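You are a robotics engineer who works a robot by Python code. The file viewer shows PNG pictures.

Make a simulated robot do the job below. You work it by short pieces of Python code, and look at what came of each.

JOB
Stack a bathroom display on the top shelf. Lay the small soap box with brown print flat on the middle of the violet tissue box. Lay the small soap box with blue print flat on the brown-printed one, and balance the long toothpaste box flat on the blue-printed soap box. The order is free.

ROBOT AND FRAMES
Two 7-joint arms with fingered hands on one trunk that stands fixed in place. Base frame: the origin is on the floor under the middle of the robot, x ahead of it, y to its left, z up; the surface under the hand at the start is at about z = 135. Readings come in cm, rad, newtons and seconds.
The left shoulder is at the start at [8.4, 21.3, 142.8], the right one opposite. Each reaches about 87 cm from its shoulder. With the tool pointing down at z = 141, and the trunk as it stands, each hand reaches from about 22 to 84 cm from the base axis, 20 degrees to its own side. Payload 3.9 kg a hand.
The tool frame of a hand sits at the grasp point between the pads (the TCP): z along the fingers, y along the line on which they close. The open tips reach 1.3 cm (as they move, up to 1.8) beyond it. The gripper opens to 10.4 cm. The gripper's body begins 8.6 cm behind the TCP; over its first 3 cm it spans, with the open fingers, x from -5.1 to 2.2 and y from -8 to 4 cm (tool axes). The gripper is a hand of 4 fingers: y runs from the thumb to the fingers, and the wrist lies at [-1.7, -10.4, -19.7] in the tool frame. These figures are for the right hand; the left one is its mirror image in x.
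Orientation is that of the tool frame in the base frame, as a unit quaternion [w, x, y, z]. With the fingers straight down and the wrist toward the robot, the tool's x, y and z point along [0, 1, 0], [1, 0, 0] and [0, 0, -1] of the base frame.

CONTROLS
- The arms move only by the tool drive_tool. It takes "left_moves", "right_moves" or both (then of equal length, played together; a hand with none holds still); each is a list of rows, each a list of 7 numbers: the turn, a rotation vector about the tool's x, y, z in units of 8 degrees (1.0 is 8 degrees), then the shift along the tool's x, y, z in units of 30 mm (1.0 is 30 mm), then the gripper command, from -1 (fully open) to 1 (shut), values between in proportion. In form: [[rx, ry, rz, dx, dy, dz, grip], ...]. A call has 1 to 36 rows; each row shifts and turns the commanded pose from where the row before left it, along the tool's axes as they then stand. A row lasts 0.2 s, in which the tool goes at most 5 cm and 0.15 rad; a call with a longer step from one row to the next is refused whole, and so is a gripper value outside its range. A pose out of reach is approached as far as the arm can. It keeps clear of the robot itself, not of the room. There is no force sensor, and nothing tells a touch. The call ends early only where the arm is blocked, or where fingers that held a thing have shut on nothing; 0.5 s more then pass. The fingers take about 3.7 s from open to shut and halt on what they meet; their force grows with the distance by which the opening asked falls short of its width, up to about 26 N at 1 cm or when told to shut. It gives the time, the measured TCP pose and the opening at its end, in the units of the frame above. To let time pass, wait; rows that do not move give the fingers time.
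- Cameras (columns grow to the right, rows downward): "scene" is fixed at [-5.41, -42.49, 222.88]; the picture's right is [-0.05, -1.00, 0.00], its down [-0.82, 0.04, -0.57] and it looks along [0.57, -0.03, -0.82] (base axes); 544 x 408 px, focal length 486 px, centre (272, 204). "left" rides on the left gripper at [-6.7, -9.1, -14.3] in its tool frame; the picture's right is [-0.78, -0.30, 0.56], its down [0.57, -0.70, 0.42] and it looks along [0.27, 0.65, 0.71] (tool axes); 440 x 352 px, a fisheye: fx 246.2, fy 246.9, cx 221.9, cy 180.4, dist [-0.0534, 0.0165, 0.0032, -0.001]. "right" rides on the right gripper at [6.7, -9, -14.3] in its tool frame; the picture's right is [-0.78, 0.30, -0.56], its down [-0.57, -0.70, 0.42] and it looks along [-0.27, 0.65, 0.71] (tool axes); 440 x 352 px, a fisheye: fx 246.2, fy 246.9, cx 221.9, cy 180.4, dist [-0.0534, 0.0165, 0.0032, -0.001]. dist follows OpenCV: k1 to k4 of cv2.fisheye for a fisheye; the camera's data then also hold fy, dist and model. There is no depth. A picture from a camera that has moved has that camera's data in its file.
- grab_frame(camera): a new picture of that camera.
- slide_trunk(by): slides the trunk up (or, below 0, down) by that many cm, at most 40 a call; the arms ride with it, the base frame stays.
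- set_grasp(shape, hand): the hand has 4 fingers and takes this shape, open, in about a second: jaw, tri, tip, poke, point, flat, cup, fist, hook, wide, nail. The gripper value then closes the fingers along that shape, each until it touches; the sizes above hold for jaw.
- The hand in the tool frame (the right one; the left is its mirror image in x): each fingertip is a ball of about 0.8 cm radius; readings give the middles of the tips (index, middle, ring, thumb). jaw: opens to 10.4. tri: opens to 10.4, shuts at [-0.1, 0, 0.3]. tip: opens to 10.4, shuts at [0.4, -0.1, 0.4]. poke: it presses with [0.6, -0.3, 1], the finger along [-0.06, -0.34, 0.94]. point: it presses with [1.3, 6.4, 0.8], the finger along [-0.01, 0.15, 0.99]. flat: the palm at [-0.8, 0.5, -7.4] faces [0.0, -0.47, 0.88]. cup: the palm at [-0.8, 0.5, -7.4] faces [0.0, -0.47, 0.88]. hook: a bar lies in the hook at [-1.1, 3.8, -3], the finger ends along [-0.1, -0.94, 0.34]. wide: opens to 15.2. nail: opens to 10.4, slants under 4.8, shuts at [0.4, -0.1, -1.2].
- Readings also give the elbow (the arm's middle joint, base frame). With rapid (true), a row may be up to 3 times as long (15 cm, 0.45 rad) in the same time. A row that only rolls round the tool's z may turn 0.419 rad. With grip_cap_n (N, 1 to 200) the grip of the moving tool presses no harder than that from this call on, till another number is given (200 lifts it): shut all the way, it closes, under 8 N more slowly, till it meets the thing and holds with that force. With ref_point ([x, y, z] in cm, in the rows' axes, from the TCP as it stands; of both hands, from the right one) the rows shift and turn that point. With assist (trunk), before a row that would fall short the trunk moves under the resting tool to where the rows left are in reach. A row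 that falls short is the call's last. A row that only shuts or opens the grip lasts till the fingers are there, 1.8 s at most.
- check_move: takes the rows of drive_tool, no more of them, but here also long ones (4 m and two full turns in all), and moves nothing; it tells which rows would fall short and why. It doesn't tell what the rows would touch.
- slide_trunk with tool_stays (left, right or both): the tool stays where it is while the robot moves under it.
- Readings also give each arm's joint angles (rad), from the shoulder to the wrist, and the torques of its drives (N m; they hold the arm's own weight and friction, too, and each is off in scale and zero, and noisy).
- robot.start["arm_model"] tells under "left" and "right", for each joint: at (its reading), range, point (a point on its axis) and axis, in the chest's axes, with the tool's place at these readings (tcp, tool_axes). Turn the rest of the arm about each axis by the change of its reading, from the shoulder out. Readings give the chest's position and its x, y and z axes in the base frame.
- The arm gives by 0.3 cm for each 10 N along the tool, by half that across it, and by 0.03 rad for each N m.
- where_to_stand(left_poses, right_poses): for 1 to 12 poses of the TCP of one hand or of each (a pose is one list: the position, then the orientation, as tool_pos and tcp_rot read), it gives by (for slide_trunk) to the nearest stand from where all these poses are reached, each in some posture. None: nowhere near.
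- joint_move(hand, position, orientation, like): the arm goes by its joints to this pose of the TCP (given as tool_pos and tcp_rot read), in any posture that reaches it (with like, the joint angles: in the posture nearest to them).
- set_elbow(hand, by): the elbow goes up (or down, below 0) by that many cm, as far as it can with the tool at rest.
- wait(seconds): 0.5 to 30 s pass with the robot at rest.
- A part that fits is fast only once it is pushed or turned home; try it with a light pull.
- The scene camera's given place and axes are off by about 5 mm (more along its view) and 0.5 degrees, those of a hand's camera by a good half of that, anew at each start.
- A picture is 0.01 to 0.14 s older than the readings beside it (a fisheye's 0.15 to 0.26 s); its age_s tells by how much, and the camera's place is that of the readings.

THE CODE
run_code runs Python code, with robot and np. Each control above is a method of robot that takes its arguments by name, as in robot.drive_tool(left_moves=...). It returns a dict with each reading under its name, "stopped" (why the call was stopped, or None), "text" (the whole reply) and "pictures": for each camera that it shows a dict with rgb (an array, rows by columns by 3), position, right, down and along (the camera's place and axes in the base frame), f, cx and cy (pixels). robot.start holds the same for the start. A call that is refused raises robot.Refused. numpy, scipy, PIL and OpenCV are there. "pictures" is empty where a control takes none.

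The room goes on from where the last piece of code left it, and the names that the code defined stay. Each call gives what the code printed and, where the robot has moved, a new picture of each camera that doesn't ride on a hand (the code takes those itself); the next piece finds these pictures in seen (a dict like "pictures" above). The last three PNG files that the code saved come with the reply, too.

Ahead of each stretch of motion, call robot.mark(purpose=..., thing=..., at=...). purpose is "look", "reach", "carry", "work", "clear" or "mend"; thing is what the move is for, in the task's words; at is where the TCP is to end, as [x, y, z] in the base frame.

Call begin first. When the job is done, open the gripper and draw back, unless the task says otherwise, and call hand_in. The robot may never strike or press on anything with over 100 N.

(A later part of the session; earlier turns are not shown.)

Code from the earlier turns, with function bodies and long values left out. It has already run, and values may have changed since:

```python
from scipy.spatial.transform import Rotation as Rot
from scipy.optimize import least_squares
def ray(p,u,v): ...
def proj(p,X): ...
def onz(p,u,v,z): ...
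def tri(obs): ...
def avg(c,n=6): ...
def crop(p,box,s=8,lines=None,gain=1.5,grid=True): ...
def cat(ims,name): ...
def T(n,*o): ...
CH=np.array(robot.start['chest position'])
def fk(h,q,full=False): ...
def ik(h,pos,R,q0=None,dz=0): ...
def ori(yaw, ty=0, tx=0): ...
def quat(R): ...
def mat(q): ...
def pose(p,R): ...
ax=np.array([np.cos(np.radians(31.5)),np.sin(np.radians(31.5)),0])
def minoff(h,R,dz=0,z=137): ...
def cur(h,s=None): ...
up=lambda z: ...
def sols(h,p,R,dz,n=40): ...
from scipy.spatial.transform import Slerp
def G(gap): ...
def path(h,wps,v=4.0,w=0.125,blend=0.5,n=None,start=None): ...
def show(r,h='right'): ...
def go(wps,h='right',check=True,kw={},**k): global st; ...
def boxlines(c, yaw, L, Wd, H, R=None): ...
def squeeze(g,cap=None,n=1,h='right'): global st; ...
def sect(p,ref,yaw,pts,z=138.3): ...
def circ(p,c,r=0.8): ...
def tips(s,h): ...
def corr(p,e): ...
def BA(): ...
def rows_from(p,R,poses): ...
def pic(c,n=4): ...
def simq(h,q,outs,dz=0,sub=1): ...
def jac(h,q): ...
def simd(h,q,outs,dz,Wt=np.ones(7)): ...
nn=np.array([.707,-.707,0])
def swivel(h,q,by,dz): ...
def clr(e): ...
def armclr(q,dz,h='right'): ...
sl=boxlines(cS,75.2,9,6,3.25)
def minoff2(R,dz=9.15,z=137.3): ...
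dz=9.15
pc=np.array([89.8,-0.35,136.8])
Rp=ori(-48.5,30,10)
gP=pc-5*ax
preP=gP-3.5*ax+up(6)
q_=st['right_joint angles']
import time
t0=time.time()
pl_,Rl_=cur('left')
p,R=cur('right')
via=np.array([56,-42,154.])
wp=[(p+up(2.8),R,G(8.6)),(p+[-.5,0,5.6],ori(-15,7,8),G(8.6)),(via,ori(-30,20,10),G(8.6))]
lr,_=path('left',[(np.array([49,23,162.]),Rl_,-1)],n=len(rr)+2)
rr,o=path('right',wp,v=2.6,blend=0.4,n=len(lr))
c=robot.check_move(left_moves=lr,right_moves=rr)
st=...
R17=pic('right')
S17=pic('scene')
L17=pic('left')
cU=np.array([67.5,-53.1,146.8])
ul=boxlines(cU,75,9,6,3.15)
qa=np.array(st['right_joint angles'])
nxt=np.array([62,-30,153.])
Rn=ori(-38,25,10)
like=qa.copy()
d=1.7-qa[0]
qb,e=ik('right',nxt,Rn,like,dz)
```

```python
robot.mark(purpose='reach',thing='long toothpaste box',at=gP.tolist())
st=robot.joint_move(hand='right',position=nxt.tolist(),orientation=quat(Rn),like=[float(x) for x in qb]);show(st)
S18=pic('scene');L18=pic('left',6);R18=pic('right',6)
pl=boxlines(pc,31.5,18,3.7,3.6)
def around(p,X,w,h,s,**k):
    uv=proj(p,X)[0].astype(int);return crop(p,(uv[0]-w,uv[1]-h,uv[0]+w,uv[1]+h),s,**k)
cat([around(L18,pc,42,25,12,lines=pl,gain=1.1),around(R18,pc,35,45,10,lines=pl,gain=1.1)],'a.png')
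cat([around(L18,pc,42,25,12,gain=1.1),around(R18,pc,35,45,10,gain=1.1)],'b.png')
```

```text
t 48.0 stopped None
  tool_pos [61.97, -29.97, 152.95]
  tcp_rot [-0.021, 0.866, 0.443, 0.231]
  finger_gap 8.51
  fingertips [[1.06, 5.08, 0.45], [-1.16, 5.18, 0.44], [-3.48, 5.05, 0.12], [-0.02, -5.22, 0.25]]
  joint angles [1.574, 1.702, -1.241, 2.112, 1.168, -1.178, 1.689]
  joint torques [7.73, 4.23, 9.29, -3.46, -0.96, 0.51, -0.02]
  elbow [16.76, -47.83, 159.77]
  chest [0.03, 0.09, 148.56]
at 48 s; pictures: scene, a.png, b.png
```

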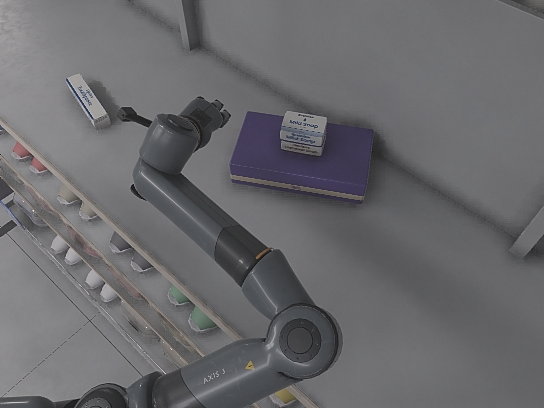

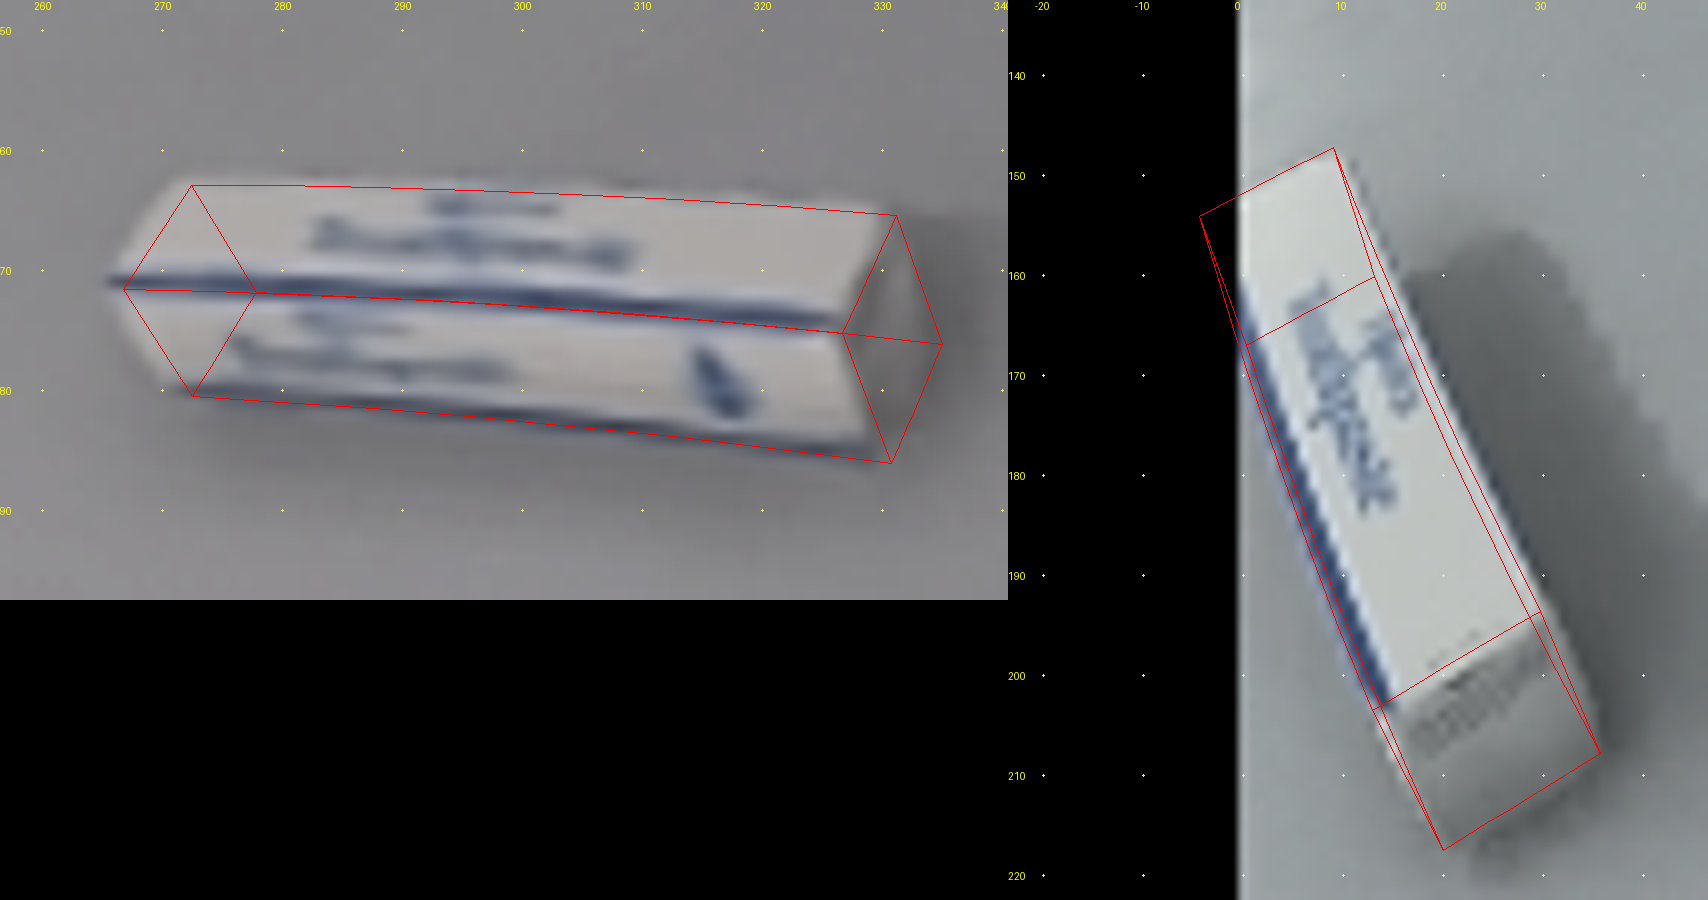

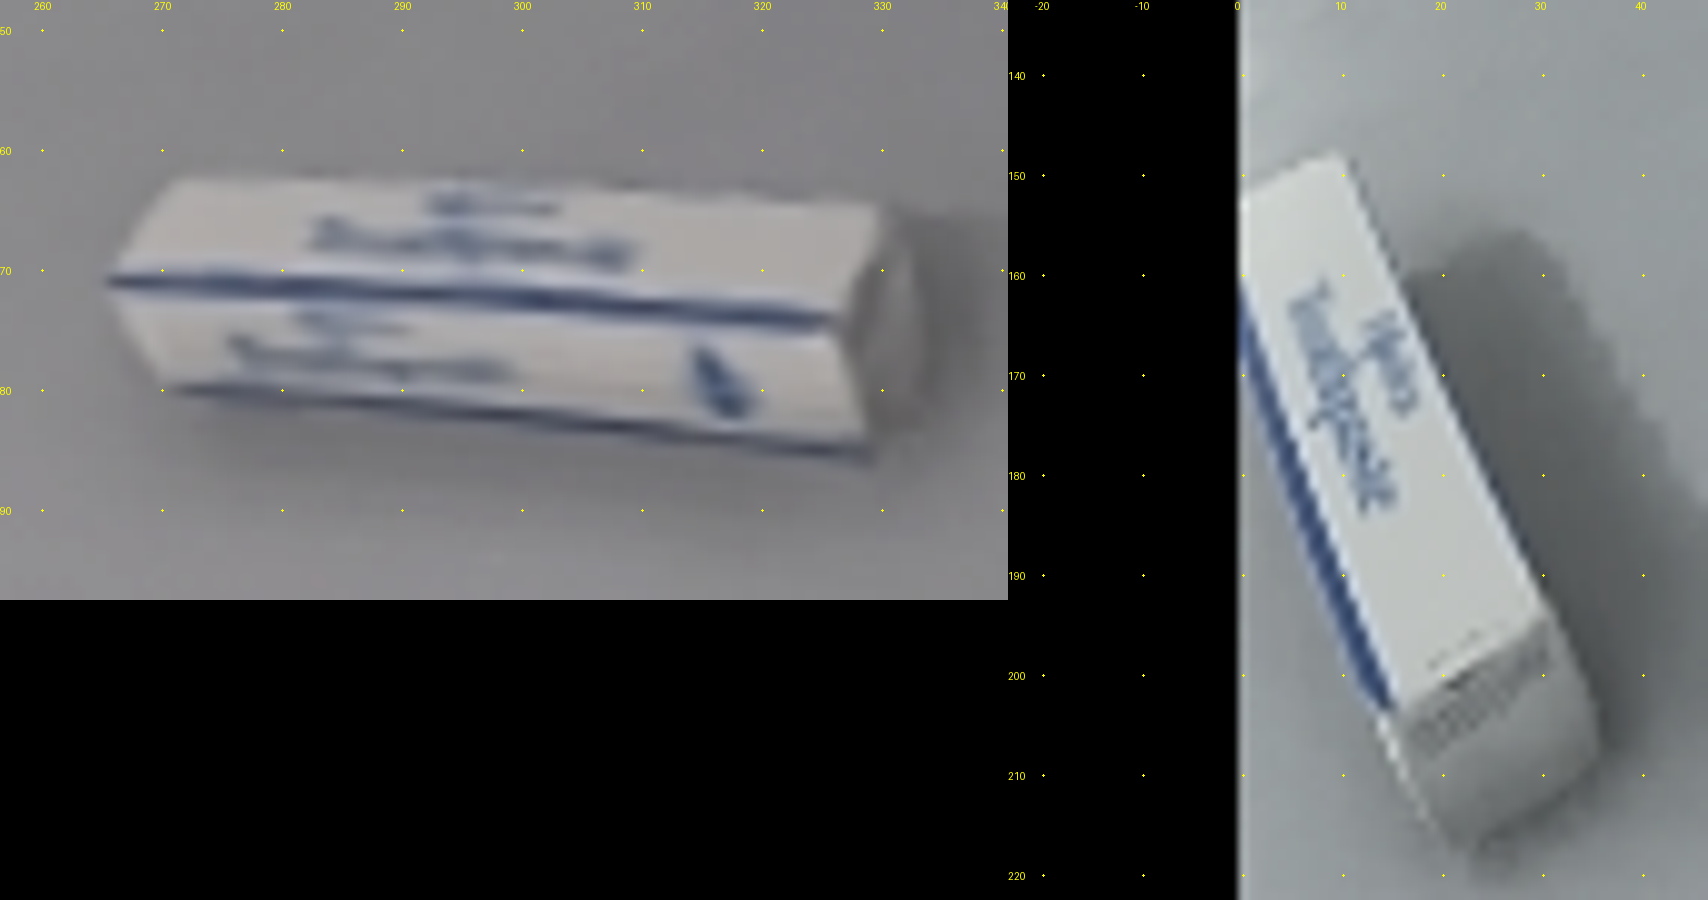

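```python
pc=np.array([89.9,-0.35,136.85]);BX=Rot.from_euler('z',31.5,degrees=True).as_matrix()
def tipsat(gap): 
    y=gap/2+0.8;return np.array([[1.0,y,0.38],[-1.13,y,0.36],[-3.25,y,0.05],[0,-y,0.33]])
Rp=ori(-48.5,31,10)
for off in [5,4.5,4,3.5]:
    g=pc-off*ax;g[2]=137.3
    rows,o=path('right',[(g-1.5*ax+up(5),Rp,G(7)),(g,Rp,G(7))],v=3.5)
    a=simd('right',st['right_joint angles'],o,dz)
    print(off,robot.check_move(right_moves=rows)['text'][:150],a[-1],np.min([armclr(x[0],dz) for x in a],0))
gP=pc-4.8*ax;gP[2]=137.3
for gap in [7,3.7]: print((tipsat(gap)@Rp.T+gP-pc*[1,1,0])@BX)
robot.mark(purpose='reach',thing='long toothpaste box',at=gP.tolist())
go([(gP-4*ax+up(7),Rp,G(7)),(gP-1.5*ax+up(4.5),Rp,G(7))],v=3.5)
R19=pic('right');L19=pic('left');S19=pic('scene')
pl=boxlines(pc,31.5,18,3.7,3.7)
cat([crop(R19,(100,60,330,330),4,lines=pl,gain=1.1),around(L19,pc,70,50,7,lines=pl,gain=1.1)],'a.png')
```

```text
5 every row is in reach
right fingertips at the last pose, as now bent (base frame): [[89.9, -6.1, 138.4], [88.6, -7.5, 137.3], [87.1, -9.0, 136.4], [82 (array([ 1.6 ,  0.3 , -1.53,  0.72,  0.83, -1.05,  2.04]), array([ 37.9 , -18.44, 150.65]), np.float64(4.987681447118145e-14)) [16.54 14.76 14.76]
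4.5 every row is in reach
right fingertips at the last pose, as now bent (base frame): [[90.3, -5.8, 138.4], [89.0, -7.2, 137.3], [87.5, -8.7, 136.4], [82 (array([ 1.61,  0.25, -1.53,  0.64,  0.85, -1.02,  2.01]), array([ 37.72, -17.09, 150.4 ]), np.float64(6.212533550268651e-14)) [16.7  14.73 14.73]
4 every row is in reach
right fingertips at the last pose, as now bent (base frame): [[90.7, -5.5, 138.4], [89.5, -6.9, 137.3], [88.0, -8.5, 136.4], [83 (array([ 1.61,  0.19, -1.54,  0.52,  0.89, -0.99,  1.97]), array([ 37.37, -15.29, 150.06]), np.float64(5.210578375783332e-14)) [17.03 14.75 14.75]
3.5 every row is in reach
right fingertips at the last pose, as now bent (base frame): [[91.2, -5.3, 138.4], [89.9, -6.7, 137.3], [88.4, -8.2, 136.4], [83 (array([ 1.69,  0.08, -1.89,  0.35,  1.28, -0.89,  1.93]), array([ 36.52, -12.25, 150.3 ]), np.float64(0.0008014977883815789)) [17.74 15.43 15.43]
[[ -3.03  -3.96 138.23]
 [ -4.81  -4.46 137.17]
 [ -6.73  -4.94 136.36]
 [ -5.36   4.15 136.27]]
[[ -3.32  -2.35 137.95]
 [ -5.09  -2.86 136.88]
 [ -7.01  -3.34 136.07]
 [ -5.08   2.55 136.56]]
t 51.0 stopped None
  tool_pos [84.47, -3.49, 141.98]
  tcp_rot [-0.014, 0.889, 0.364, 0.278]
  finger_gap 7.12
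  fingertips [[1.18, 4.31, 0.39], [-1.15, 4.36, 0.42], [-3.32, 4.22, -0.01], [0.01, -4.35, 0.31]]
  joint angles [1.651, 0.405, -1.482, 0.874, 0.841, -1.136, 2.026]
  joint torques [14.6, 8.32, 6.17, -2.19, -0.97, 0.24, 0.04]
  elbow [38.18, -20.72, 153.02]
  chest [0.05, 0.02, 148.62]
  rows 13 err [-0.06  0.15  0.18] [-0.28 -0.02  0.18]
at 51 s; pictures: scene, a.png
```

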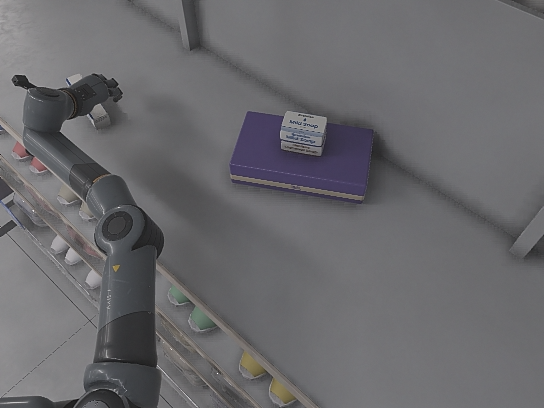

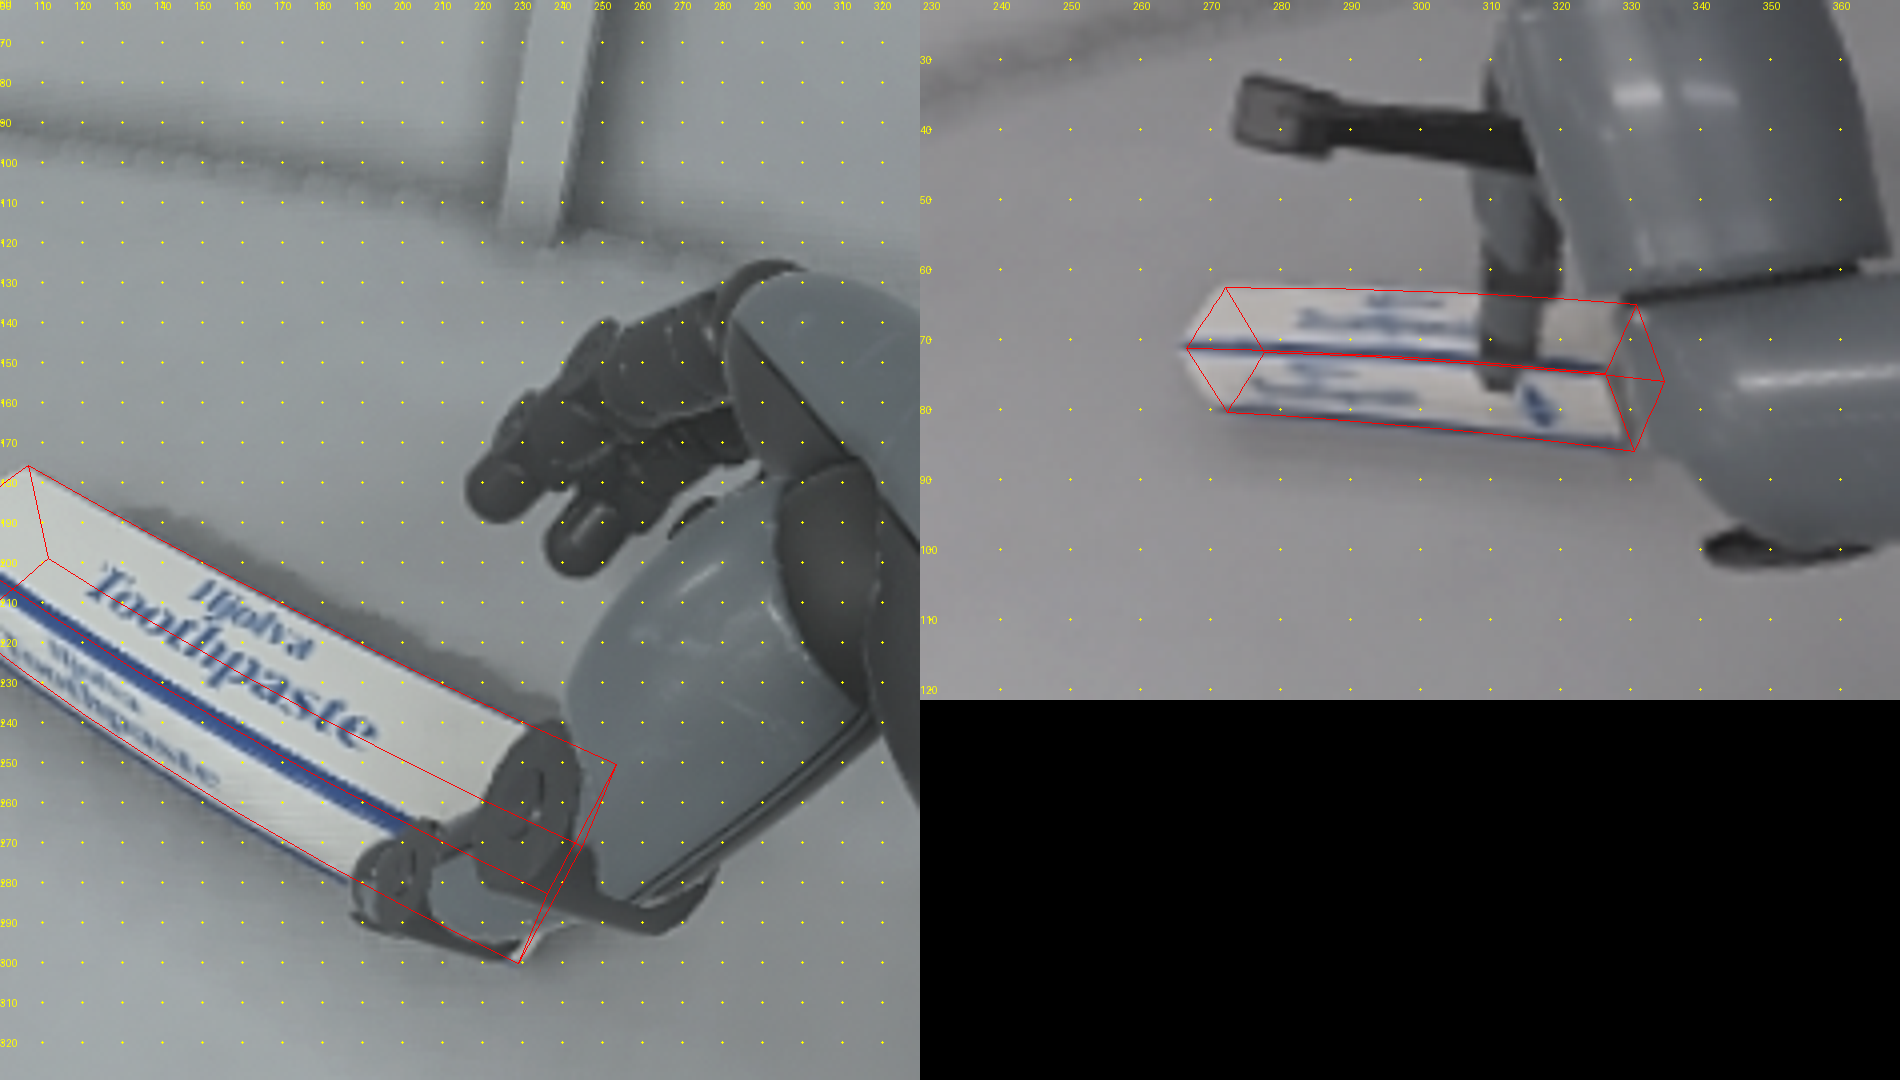

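```python
Rp=ori(-52,33,8);gP=pc-4.3*ax+0.1*BX[:,1];gP[2]=137.25
for gap in [7,3.7]: print((tipsat(gap)@Rp.T+gP-pc*[1,1,0])@BX)
rows,o=path('right',[(gP,Rp,G(6.4))],v=1.5);a=simd('right',st['right_joint angles'],o,dz);print(a[-1])
robot.mark(purpose='reach',thing='long toothpaste box',at=gP.tolist())
if a[-1][0][3]>0.45:
    r=go([(gP,Rp,G(6.4))],v=1.5)
    R20=pic('right',2)
    if r and not r['stopped'] and np.linalg.norm(cur('right')[0]-gP)<0.5: squeeze(1,200)
R21=pic('right');L21=pic('left');S21=pic('scene')
print((tips(st,'right')-pc*[1,1,0])@BX)
cat([crop(R21,(60,110,310,310),4,lines=pl,gain=1.1),around(L21,pc,55,40,7,lines=pl,gain=1.1)],'a.png')
around(S21,pc,55,50,8,lines=pl,gain=1.6).save('b.png')
```

```text
[[ -2.78  -3.98 138.07]
 [ -4.55  -4.34 136.94]
 [ -6.47  -4.69 136.05]
 [ -4.6    4.31 136.38]]
[[ -2.97  -2.36 137.84]
 [ -4.74  -2.72 136.71]
 [ -6.66  -3.06 135.82]
 [ -4.41   2.69 136.61]]
(array([ 1.61,  0.2 , -1.53,  0.57,  0.87, -1.03,  2.05]), array([ 37.48, -15.8 , 150.12]), np.float64(5.806962419631234e-14))
t 52.5 stopped None
  tool_pos [86.25, -2.82, 137.2]
  tcp_rot [-0.026, 0.898, 0.33, 0.289]
  finger_gap 6.43
  fingertips [[1.03, 4.03, 0.4], [-1.13, 4.02, 0.43], [-3.35, 3.95, 0.04], [0.02, -4.08, 0.25]]
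  joint angles [1.6, 0.209, -1.51, 0.571, 0.848, -1.035, 2.049]
  joint torques [13.98, 6.8, 3.65, -2.41, -0.65, 0.24, 0.02]
  elbow [37.44, -16.09, 149.85]
  chest [-0.03, 0.12, 148.52]
  rows 6 err [ 0.07 -0.31 -0.05] [-0.33 -0.04 -0.11]
t 54.6 stopped None
  tool_pos [86.33, -3.1, 137.34]
  tcp_rot [-0.021, 0.898, 0.33, 0.29]
  finger_gap 3.29
  fingertips [[0.9, 2.44, 0.39], [-1.07, 2.21, 0.29], [-3.12, 2.34, 0.09], [-0.04, -2.78, 0.33]]
  joint angles [1.604, 0.211, -1.513, 0.571, 0.845, -1.038, 2.046]
  joint torques [12.43, 4.27, 4.11, 0.21, 0.11, 0.28, 0.02]
  elbow [37.82, -16.09, 149.93]
  chest [-0.11, -0.15, 148.46]
[[ -3.26  -2.75 137.87]
 [ -4.97  -2.86 136.87]
 [ -6.76  -3.33 135.96]
 [ -4.63   2.22 136.62]]
at 55 s; pictures: scene, a.png, b.png
```

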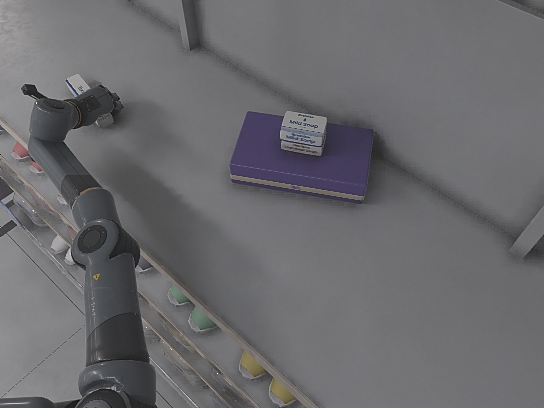

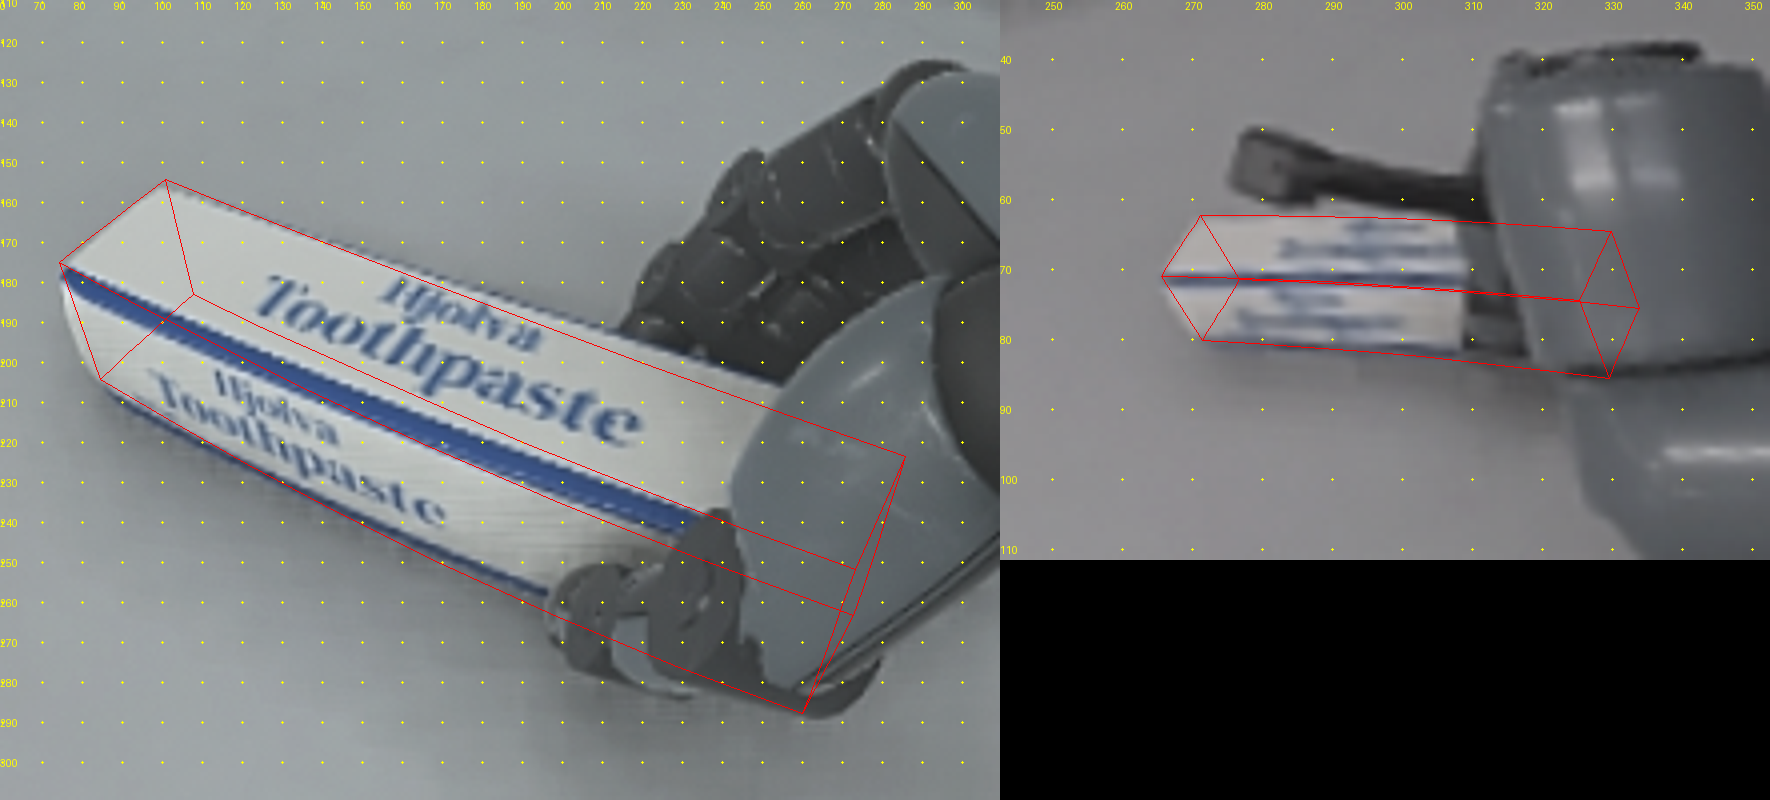

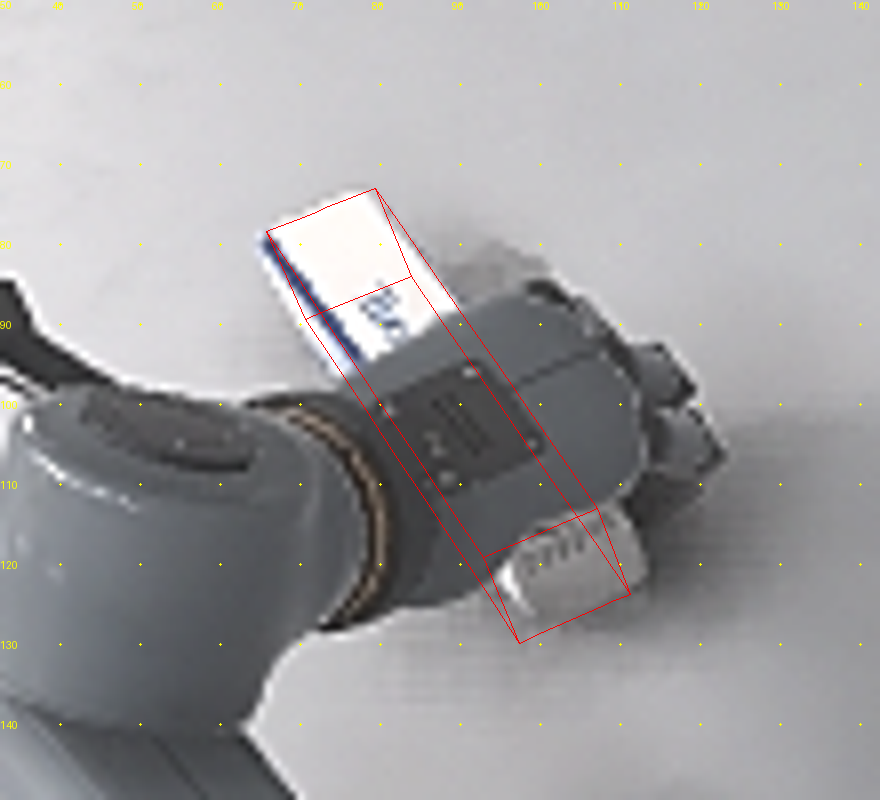

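```python
p,R=cur('right');pgP,RgP=p,R
cP=pc-0.3*BX[:,1];offP=R.T@(cP-p);RoP=R.T@Rot.from_euler('z',33.8,degrees=True).as_matrix()
robot.mark(purpose='carry',thing='long toothpaste box',at=[65.7,-57.1,150.7])
go([(p+up(1)-0.2*ax,R,1),(p+up(2.4)-1.2*ax,R,1)],v=0.7)
R22=pic('right');L22=pic('left');S22=pic('scene')
p,R=cur('right');hl=boxlines(p+R@offP,0,18,3.7,3.7,R@RoP)
cat([crop(R22,(60,110,310,310),4,lines=hl,gain=1.1),around(L22,pc,55,40,7,lines=hl,gain=1.1)],'a.png')
around(S22,pc,55,50,8,lines=hl,gain=1.6).save('b.png')
```

```text
t 56.1 stopped None
  tool_pos [85.39, -3.31, 139.28]
  tcp_rot [-0.027, 0.898, 0.33, 0.289]
  finger_gap 3.07
  fingertips [[0.9, 2.43, 0.35], [-1.07, 2.09, 0.42], [-3.11, 1.99, 0.03], [-0.06, -3.01, 0.29]]
  joint angles [1.63, 0.321, -1.51, 0.75, 0.853, -1.103, 2.087]
  joint torques [16.0, 7.65, 6.09, -3.2, -1.01, 0.35, 0.05]
  elbow [37.87, -18.85, 151.72]
  chest [0.07, 0.06, 148.37]
  rows 6 err [ 0.08  0.42 -0.46] [0.58 0.33 0.2 ]
at 56 s; pictures: scene, a.png, b.png
```

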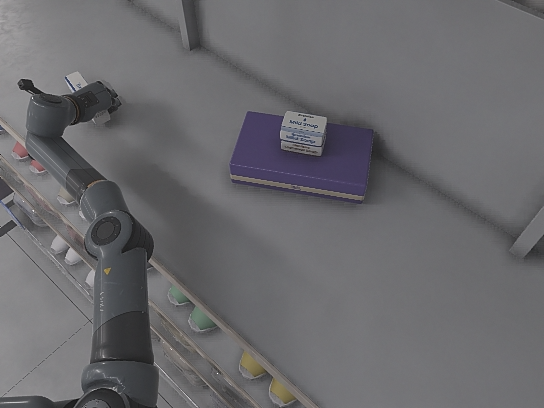

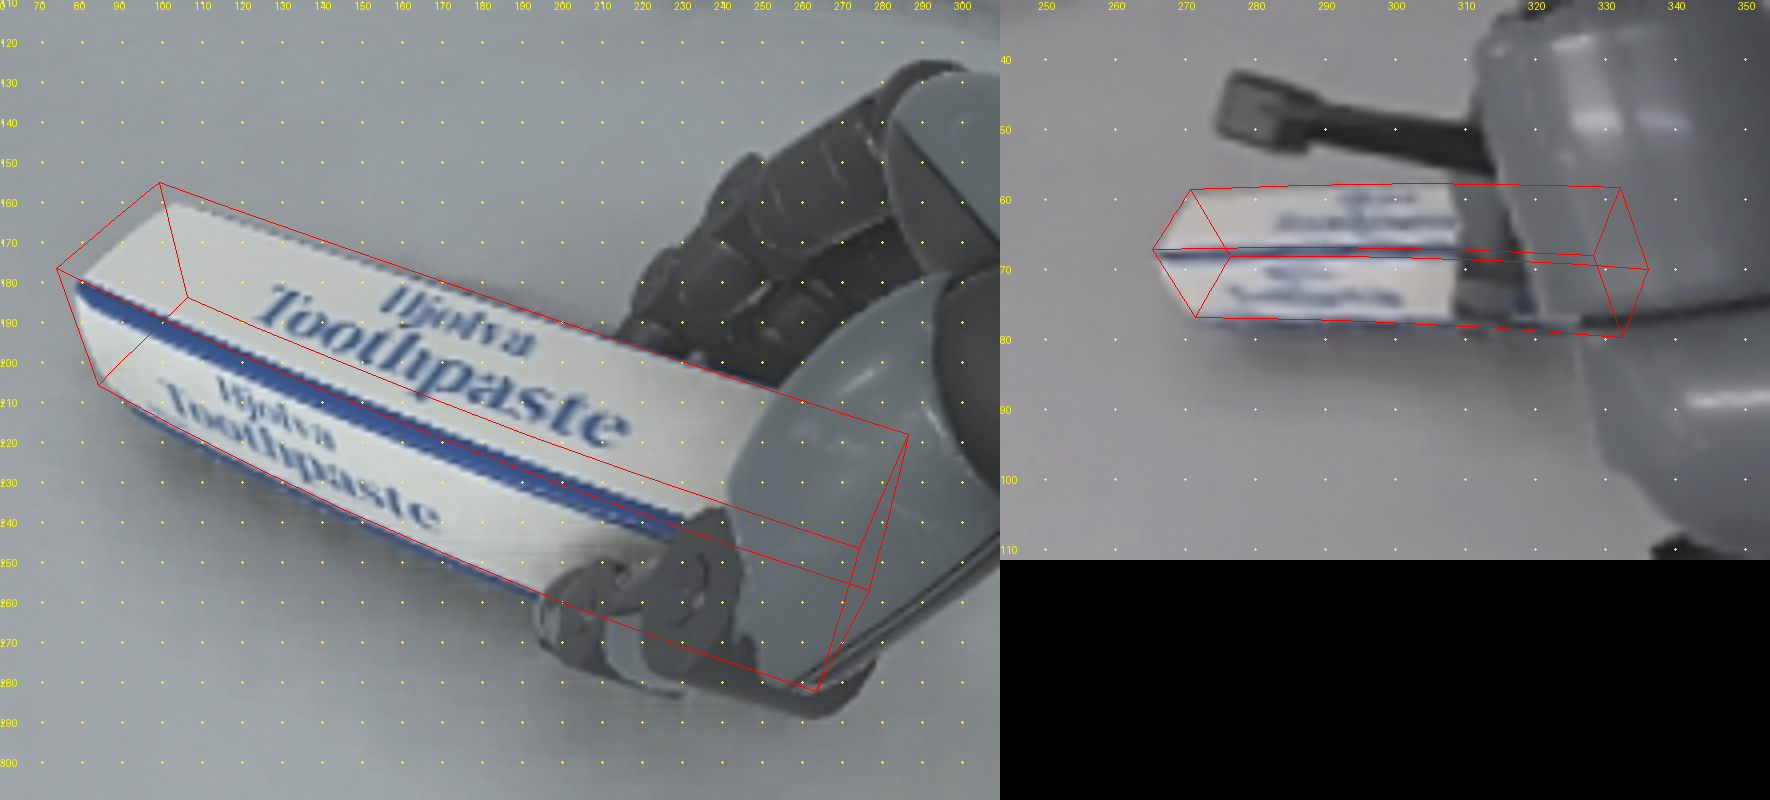

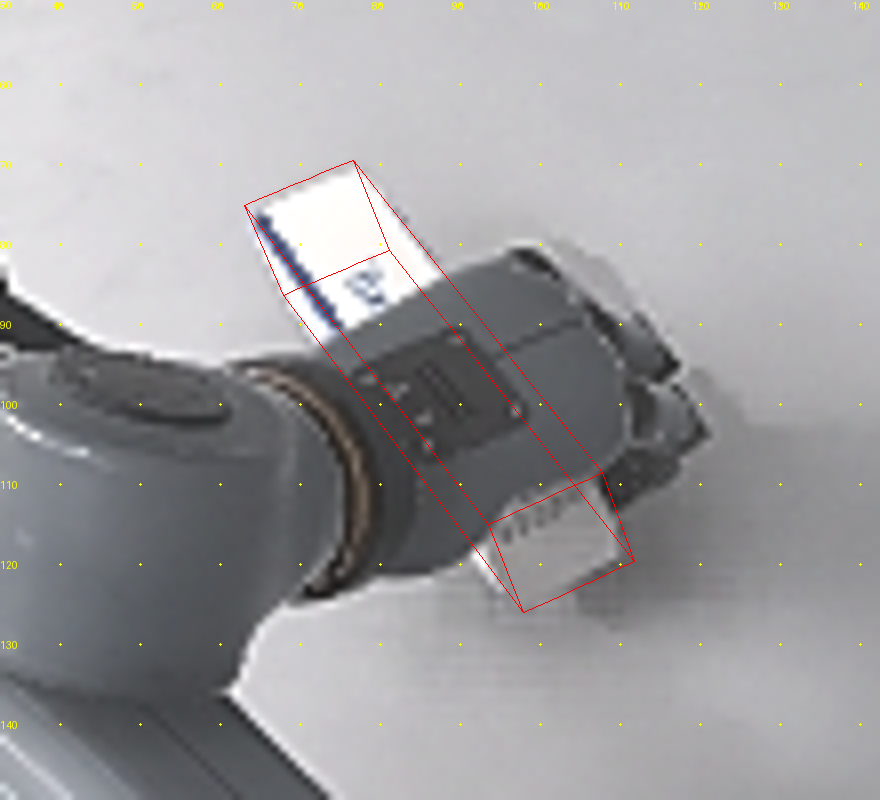

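```python
from scipy.ndimage import map_coordinates,gaussian_filter
def samp(img,uv): return map_coordinates(img,[uv[:,1],uv[:,0]],order=1,mode='nearest')
def feat(p,s):
    g=p['rgb'].astype(float)[:,:,0];return gaussian_filter(g,s)
xs=np.arange(-2.8,8.5,0.08);ys=np.arange(-1.55,1.85,0.08);zs=np.arange(-1.65,1.8,0.08)
MT=np.array([[x,y,1.85] for x in xs for y in ys]);MS=np.array([[x,1.85,z] for x in xs for z in zs])
def nrm(a): return (a-a.mean())/a.std()
def fitbox(pn,c0,Rb0,tmpl=R20):
    x=np.zeros(6)
    for s in [3,1.8,0.9]:
        I0=feat(tmpl,s);I1=feat(pn,s);t=[nrm(samp(I0,proj(tmpl,M@BX.T+pc))) for M in (MT,MS)]
        def f(x):
            Rr_=Rb0@Rot.from_rotvec(x[3:]/10).as_matrix();return np.concatenate([nrm(samp(I1,proj(pn,M@Rr_.T+c0+x[:3])))-tt for M,tt in zip((MT,MS),t)])
        r=least_squares(f,x,jac=lambda x:np.array([(f(x+d)-f(x-d))/0.04 for d in np.eye(6)*0.02]).T,loss='soft_l1',f_scale=0.3,max_nfev=40);x=r.x
    Rr_=Rb0@Rot.from_rotvec(x[3:]/10).as_matrix();c=c0+x[:3]
    print('box',c,'yaw,pitch(down+),roll',Rot.from_matrix(Rr_).as_euler('ZYX',degrees=True),'rms',np.sqrt(np.mean(r.fun**2)).round(2));return c,Rr_
fitbox(R19,pc,BX);fitbox(R21,cP,BX)
p,R=cur('right');c,Rx=fitbox(R22,p+R@offP,R@RoP)
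offP=R.T@(c-p);RoP=R.T@Rx;print(offP)
hl=boxlines(c,0,18,3.7,3.7,Rx)
cat([crop(R22,(60,110,310,310),4,lines=hl,gain=1.1),around(S22,pc,55,50,8,lines=hl,gain=1.3)],'a.png')
def placepose(axis,z):
    Rt=Rot.from_euler('z',axis,degrees=True).as_matrix()@RoP.T;return np.array([67.5,-53.1,z])-Rt@offP,Rt
for axis in [75,72,70,65]:
    pt,Rt=placepose(axis,150.25)
    wp=[(np.array([74,-22,147.]),Slerp([0,1],Rot.from_matrix([R,Rt]))(0.35).as_matrix(),1),(np.array([66.5,-42,153.5]),Slerp([0,1],Rot.from_matrix([R,Rt]))(0.8).as_matrix(),1),(pt+[0,2,2.8],Rt,1),(pt+up(1.5),Rt,1),(pt,Rt,1),(pt+up(4.5),Rt,1)]
    rows,o=path('right',wp,v=3);a=simd('right',st['right_joint angles'],o,dz)
    print(axis,pt,robot.check_move(right_moves=rows)['text'][:120],a[-1],np.min([armclr(x[0],dz) for x in a],0))
```

```text
box [ 89.84  -0.25 136.97] yaw,pitch(down+),roll [30.85  1.21  1.  ] rms 0.18
box [ 90.13  -0.78 136.72] yaw,pitch(down+),roll [34.57  0.3  -0.87] rms 0.09
box [ 89.35  -1.02 138.37] yaw,pitch(down+),roll [32.75  2.82 -0.29] rms 0.09
[3.27 0.5  3.29]
75 [ 66.1  -57.49 150.93] right hand would fall short: row 23, 24 (row 23: the arm is stretched; short by 0.6 cm and 0.0 rad; no clear posture rea (array([ 1.45,  1.15,  0.09,  0.29,  1.09, -1.53, -0.12]), array([ 28.17, -42.4 , 157.37]), np.float64(6.96623540476852)) [17.48 16.44 16.44]
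72 [ 65.87 -57.41 150.93] every row is in reach
right fingertips at the last pose, as now bent (base frame): [[68.1, -57.2, 155.9], [67.6, -58.8,  (array([ 1.57,  1.24, -0.7 ,  0.35,  1.76, -1.4 , -0.09]), array([ 27.63, -42.2 , 159.26]), np.float64(0.011249746310274322)) [17.48 16.44 16.44]
70 [ 65.72 -57.35 150.93] every row is in reach
right fingertips at the last pose, as now bent (base frame): [[68.0, -57.2, 155.9], [67.4, -58.7,  (array([ 1.56,  1.41, -1.09,  0.61,  2.12, -1.25,  0.01]), array([ 24.24, -44.89, 159.08]), np.float64(5.0598771604659934e-14)) [17.49 16.44 16.44]
65 [ 65.36 -57.18 150.93] every row is in reach
right fingertips at the last pose, as now bent (base frame): [[67.6, -57.3, 155.9], [67.0, -58.7,  (array([ 1.51,  1.56, -1.14,  0.89,  2.12, -1.1 ,  0.19]), array([ 20.6 , -46.98, 158.83]), np.float64(1.3059581344453902e-14)) [17.49 16.44 16.44]
at 56 s; pictures: scene, a.png
```

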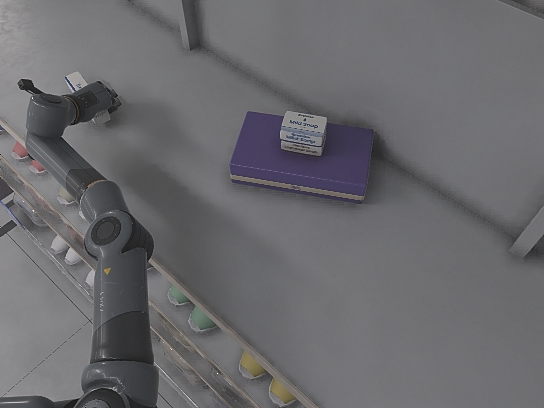

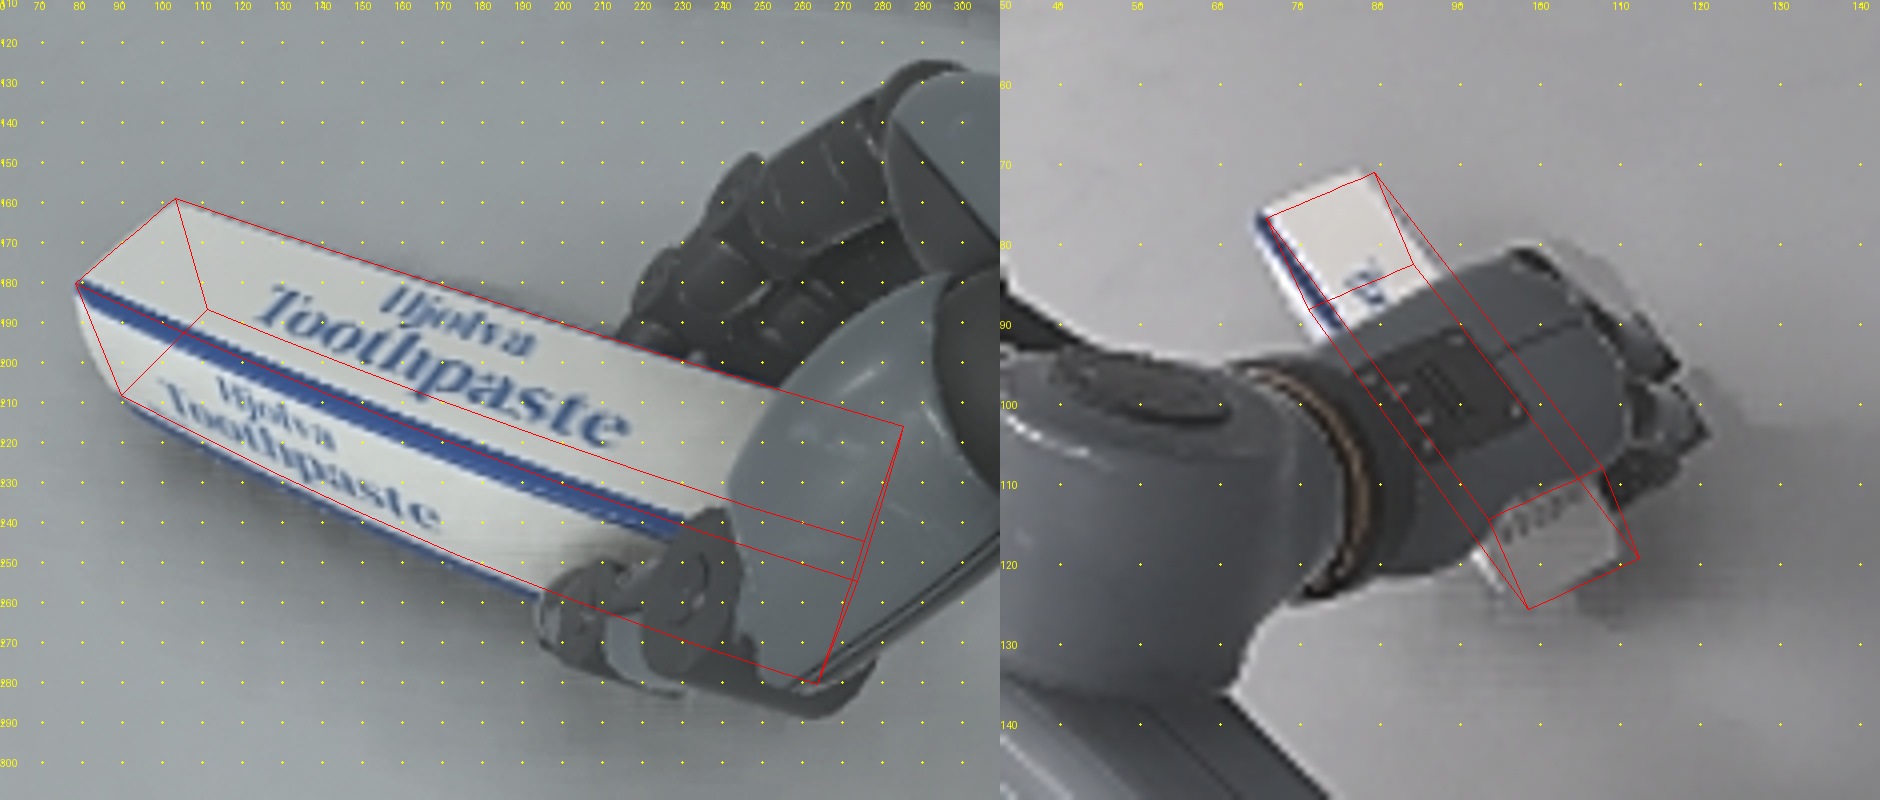

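```python
p,R=cur('right');c,Rx=fitbox(R22,p+R@offP,R@RoP,R19);offP=R.T@(c-p);RoP=R.T@Rx;print(offP)
pt,Rt=placepose(70,150.25)
print('wall',max((Rt@np.array([x,y,z])+pt)@nn for x in(-5.1,2.5) for y in (-6.9,6.5) for z in (-12.9,1.2)))
SL=lambda f:Slerp([0,1],Rot.from_matrix([R,Rt]))(f).as_matrix()
robot.mark(purpose='carry',thing='long toothpaste box',at=pt.tolist())
go([(np.array([73,-24,146.5]),SL(0.42),1)],v=2.5)
R23=pic('right')
def inhand(pn):
    global offP,RoP
    p,R=cur('right');c,Rx=fitbox(pn,p+R@offP,R@RoP,R19);o=R.T@(c-p);Ro=R.T@Rx
    print('shift in hand',o-offP,np.degrees(Rot.from_matrix(RoP.T@Ro).as_rotvec()));offP,RoP=o,Ro;return c,Rx
c,Rx=inhand(R23)
crop(R23,(60,110,310,310),4,lines=boxlines(c,0,18,3.7,3.7,Rx),gain=1.1).save('a.png')
```

```text
box [ 89.48  -1.16 138.2 ] yaw,pitch(down+),roll [33.77  1.37 -1.55] rms 0.17
[3.18 0.66 3.46]
wall 97.21396189638402
t 59.0 stopped None
  tool_pos [72.9, -24.23, 146.57]
  tcp_rot [-0.073, 0.848, 0.441, 0.285]
  finger_gap 3.01
  fingertips [[0.9, 2.43, 0.35], [-1.07, 2.09, 0.42], [-3.13, 1.94, -0.03], [-0.01, -2.92, 0.35]]
  joint angles [1.463, 1.356, -1.3, 1.801, 0.97, -0.972, 1.838]
  joint torques [12.07, 6.01, 11.16, -2.71, -0.91, 0.56, 0.04]
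  elbow [25.86, -44.41, 156.27]
  chest [0.08, -0.08, 148.48]
  rows 12 err [-0.1  -0.23  0.07] [ 0.19  0.02 -0.31]
box [ 76.33 -20.95 145.57] yaw,pitch(down+),roll [48.3   0.94 -0.73] rms 0.16
shift in hand [ 0.12 -0.04  0.02] [-0.07  0.16 -0.38]
at 59 s; pictures: scene, a.png
```

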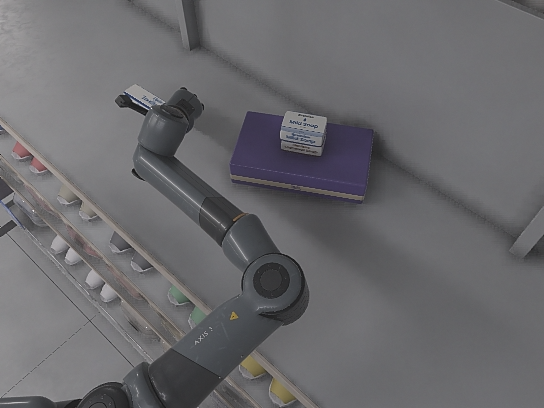

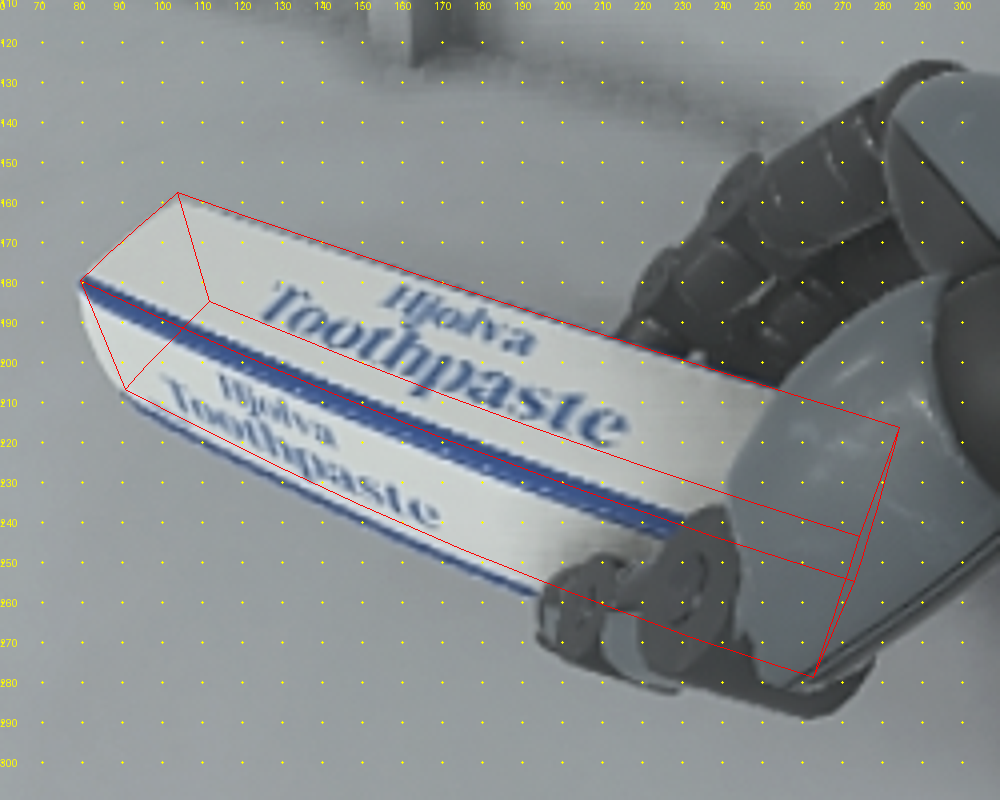

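```python
offP=np.array([3.35,0.2,3.05])
RoP=RoP@Rot.from_euler('y',0.8,degrees=True).as_matrix()
p,R=cur('right');pt,Rt=placepose(70,150.3);print(pt)
robot.mark(purpose='carry',thing='long toothpaste box',at=pt.tolist())
go([(np.array([68,-42,153.8]),SL(0.7),1),(pt+[0.3,2,2.8],Rt,1),(pt+up(1.6),Rt,1)],v=2.6)
R24=pic('right');S24=pic('scene');L24=pic('left')
p,R=cur('right');c=p+R@offP;Rx=R@RoP;print(c)
fitbox(R24,c,Rx,R19);fitbox(R24,c,Rx,R20)
hl=boxlines(c,0,18,3.7,3.7,Rx)
cat([crop(R24,(60,110,310,330),4,lines=hl+ul,gain=1.1),crop(S24,(245,70,365,170),7,lines=hl+ul,gain=1.3)],'a.png')
```

```text
[ 66.02 -57.36 150.82]
t 62.7 stopped None
  tool_pos [66.23, -57.44, 152.45]
  tcp_rot [-0.137, 0.749, 0.587, 0.274]
  finger_gap 3.0
  fingertips [[0.9, 2.43, 0.35], [-1.07, 2.09, 0.42], [-3.13, 1.94, -0.03], [0.01, -2.88, 0.3]]
  joint angles [1.459, 1.435, -1.038, 0.698, 2.107, -1.203, 0.047]
  joint torques [10.9, 7.8, 6.48, 1.66, 0.08, 0.98, 0.08]
  elbow [23.8, -45.75, 157.79]
  chest [0.11, -0.05, 148.67]
  rows 16 err [ 0.21 -0.08  0.03] [-0.16  0.08 -0.19]
[ 67.72 -53.19 151.91]
box [ 68.12 -53.13 151.58] yaw,pitch(down+),roll [69.76 -0.49 -0.15] rms 0.18
box [ 67.95 -53.11 151.74] yaw,pitch(down+),roll [68.88  0.89  1.1 ] rms 0.13
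at 63 s; pictures: scene, a.png
```

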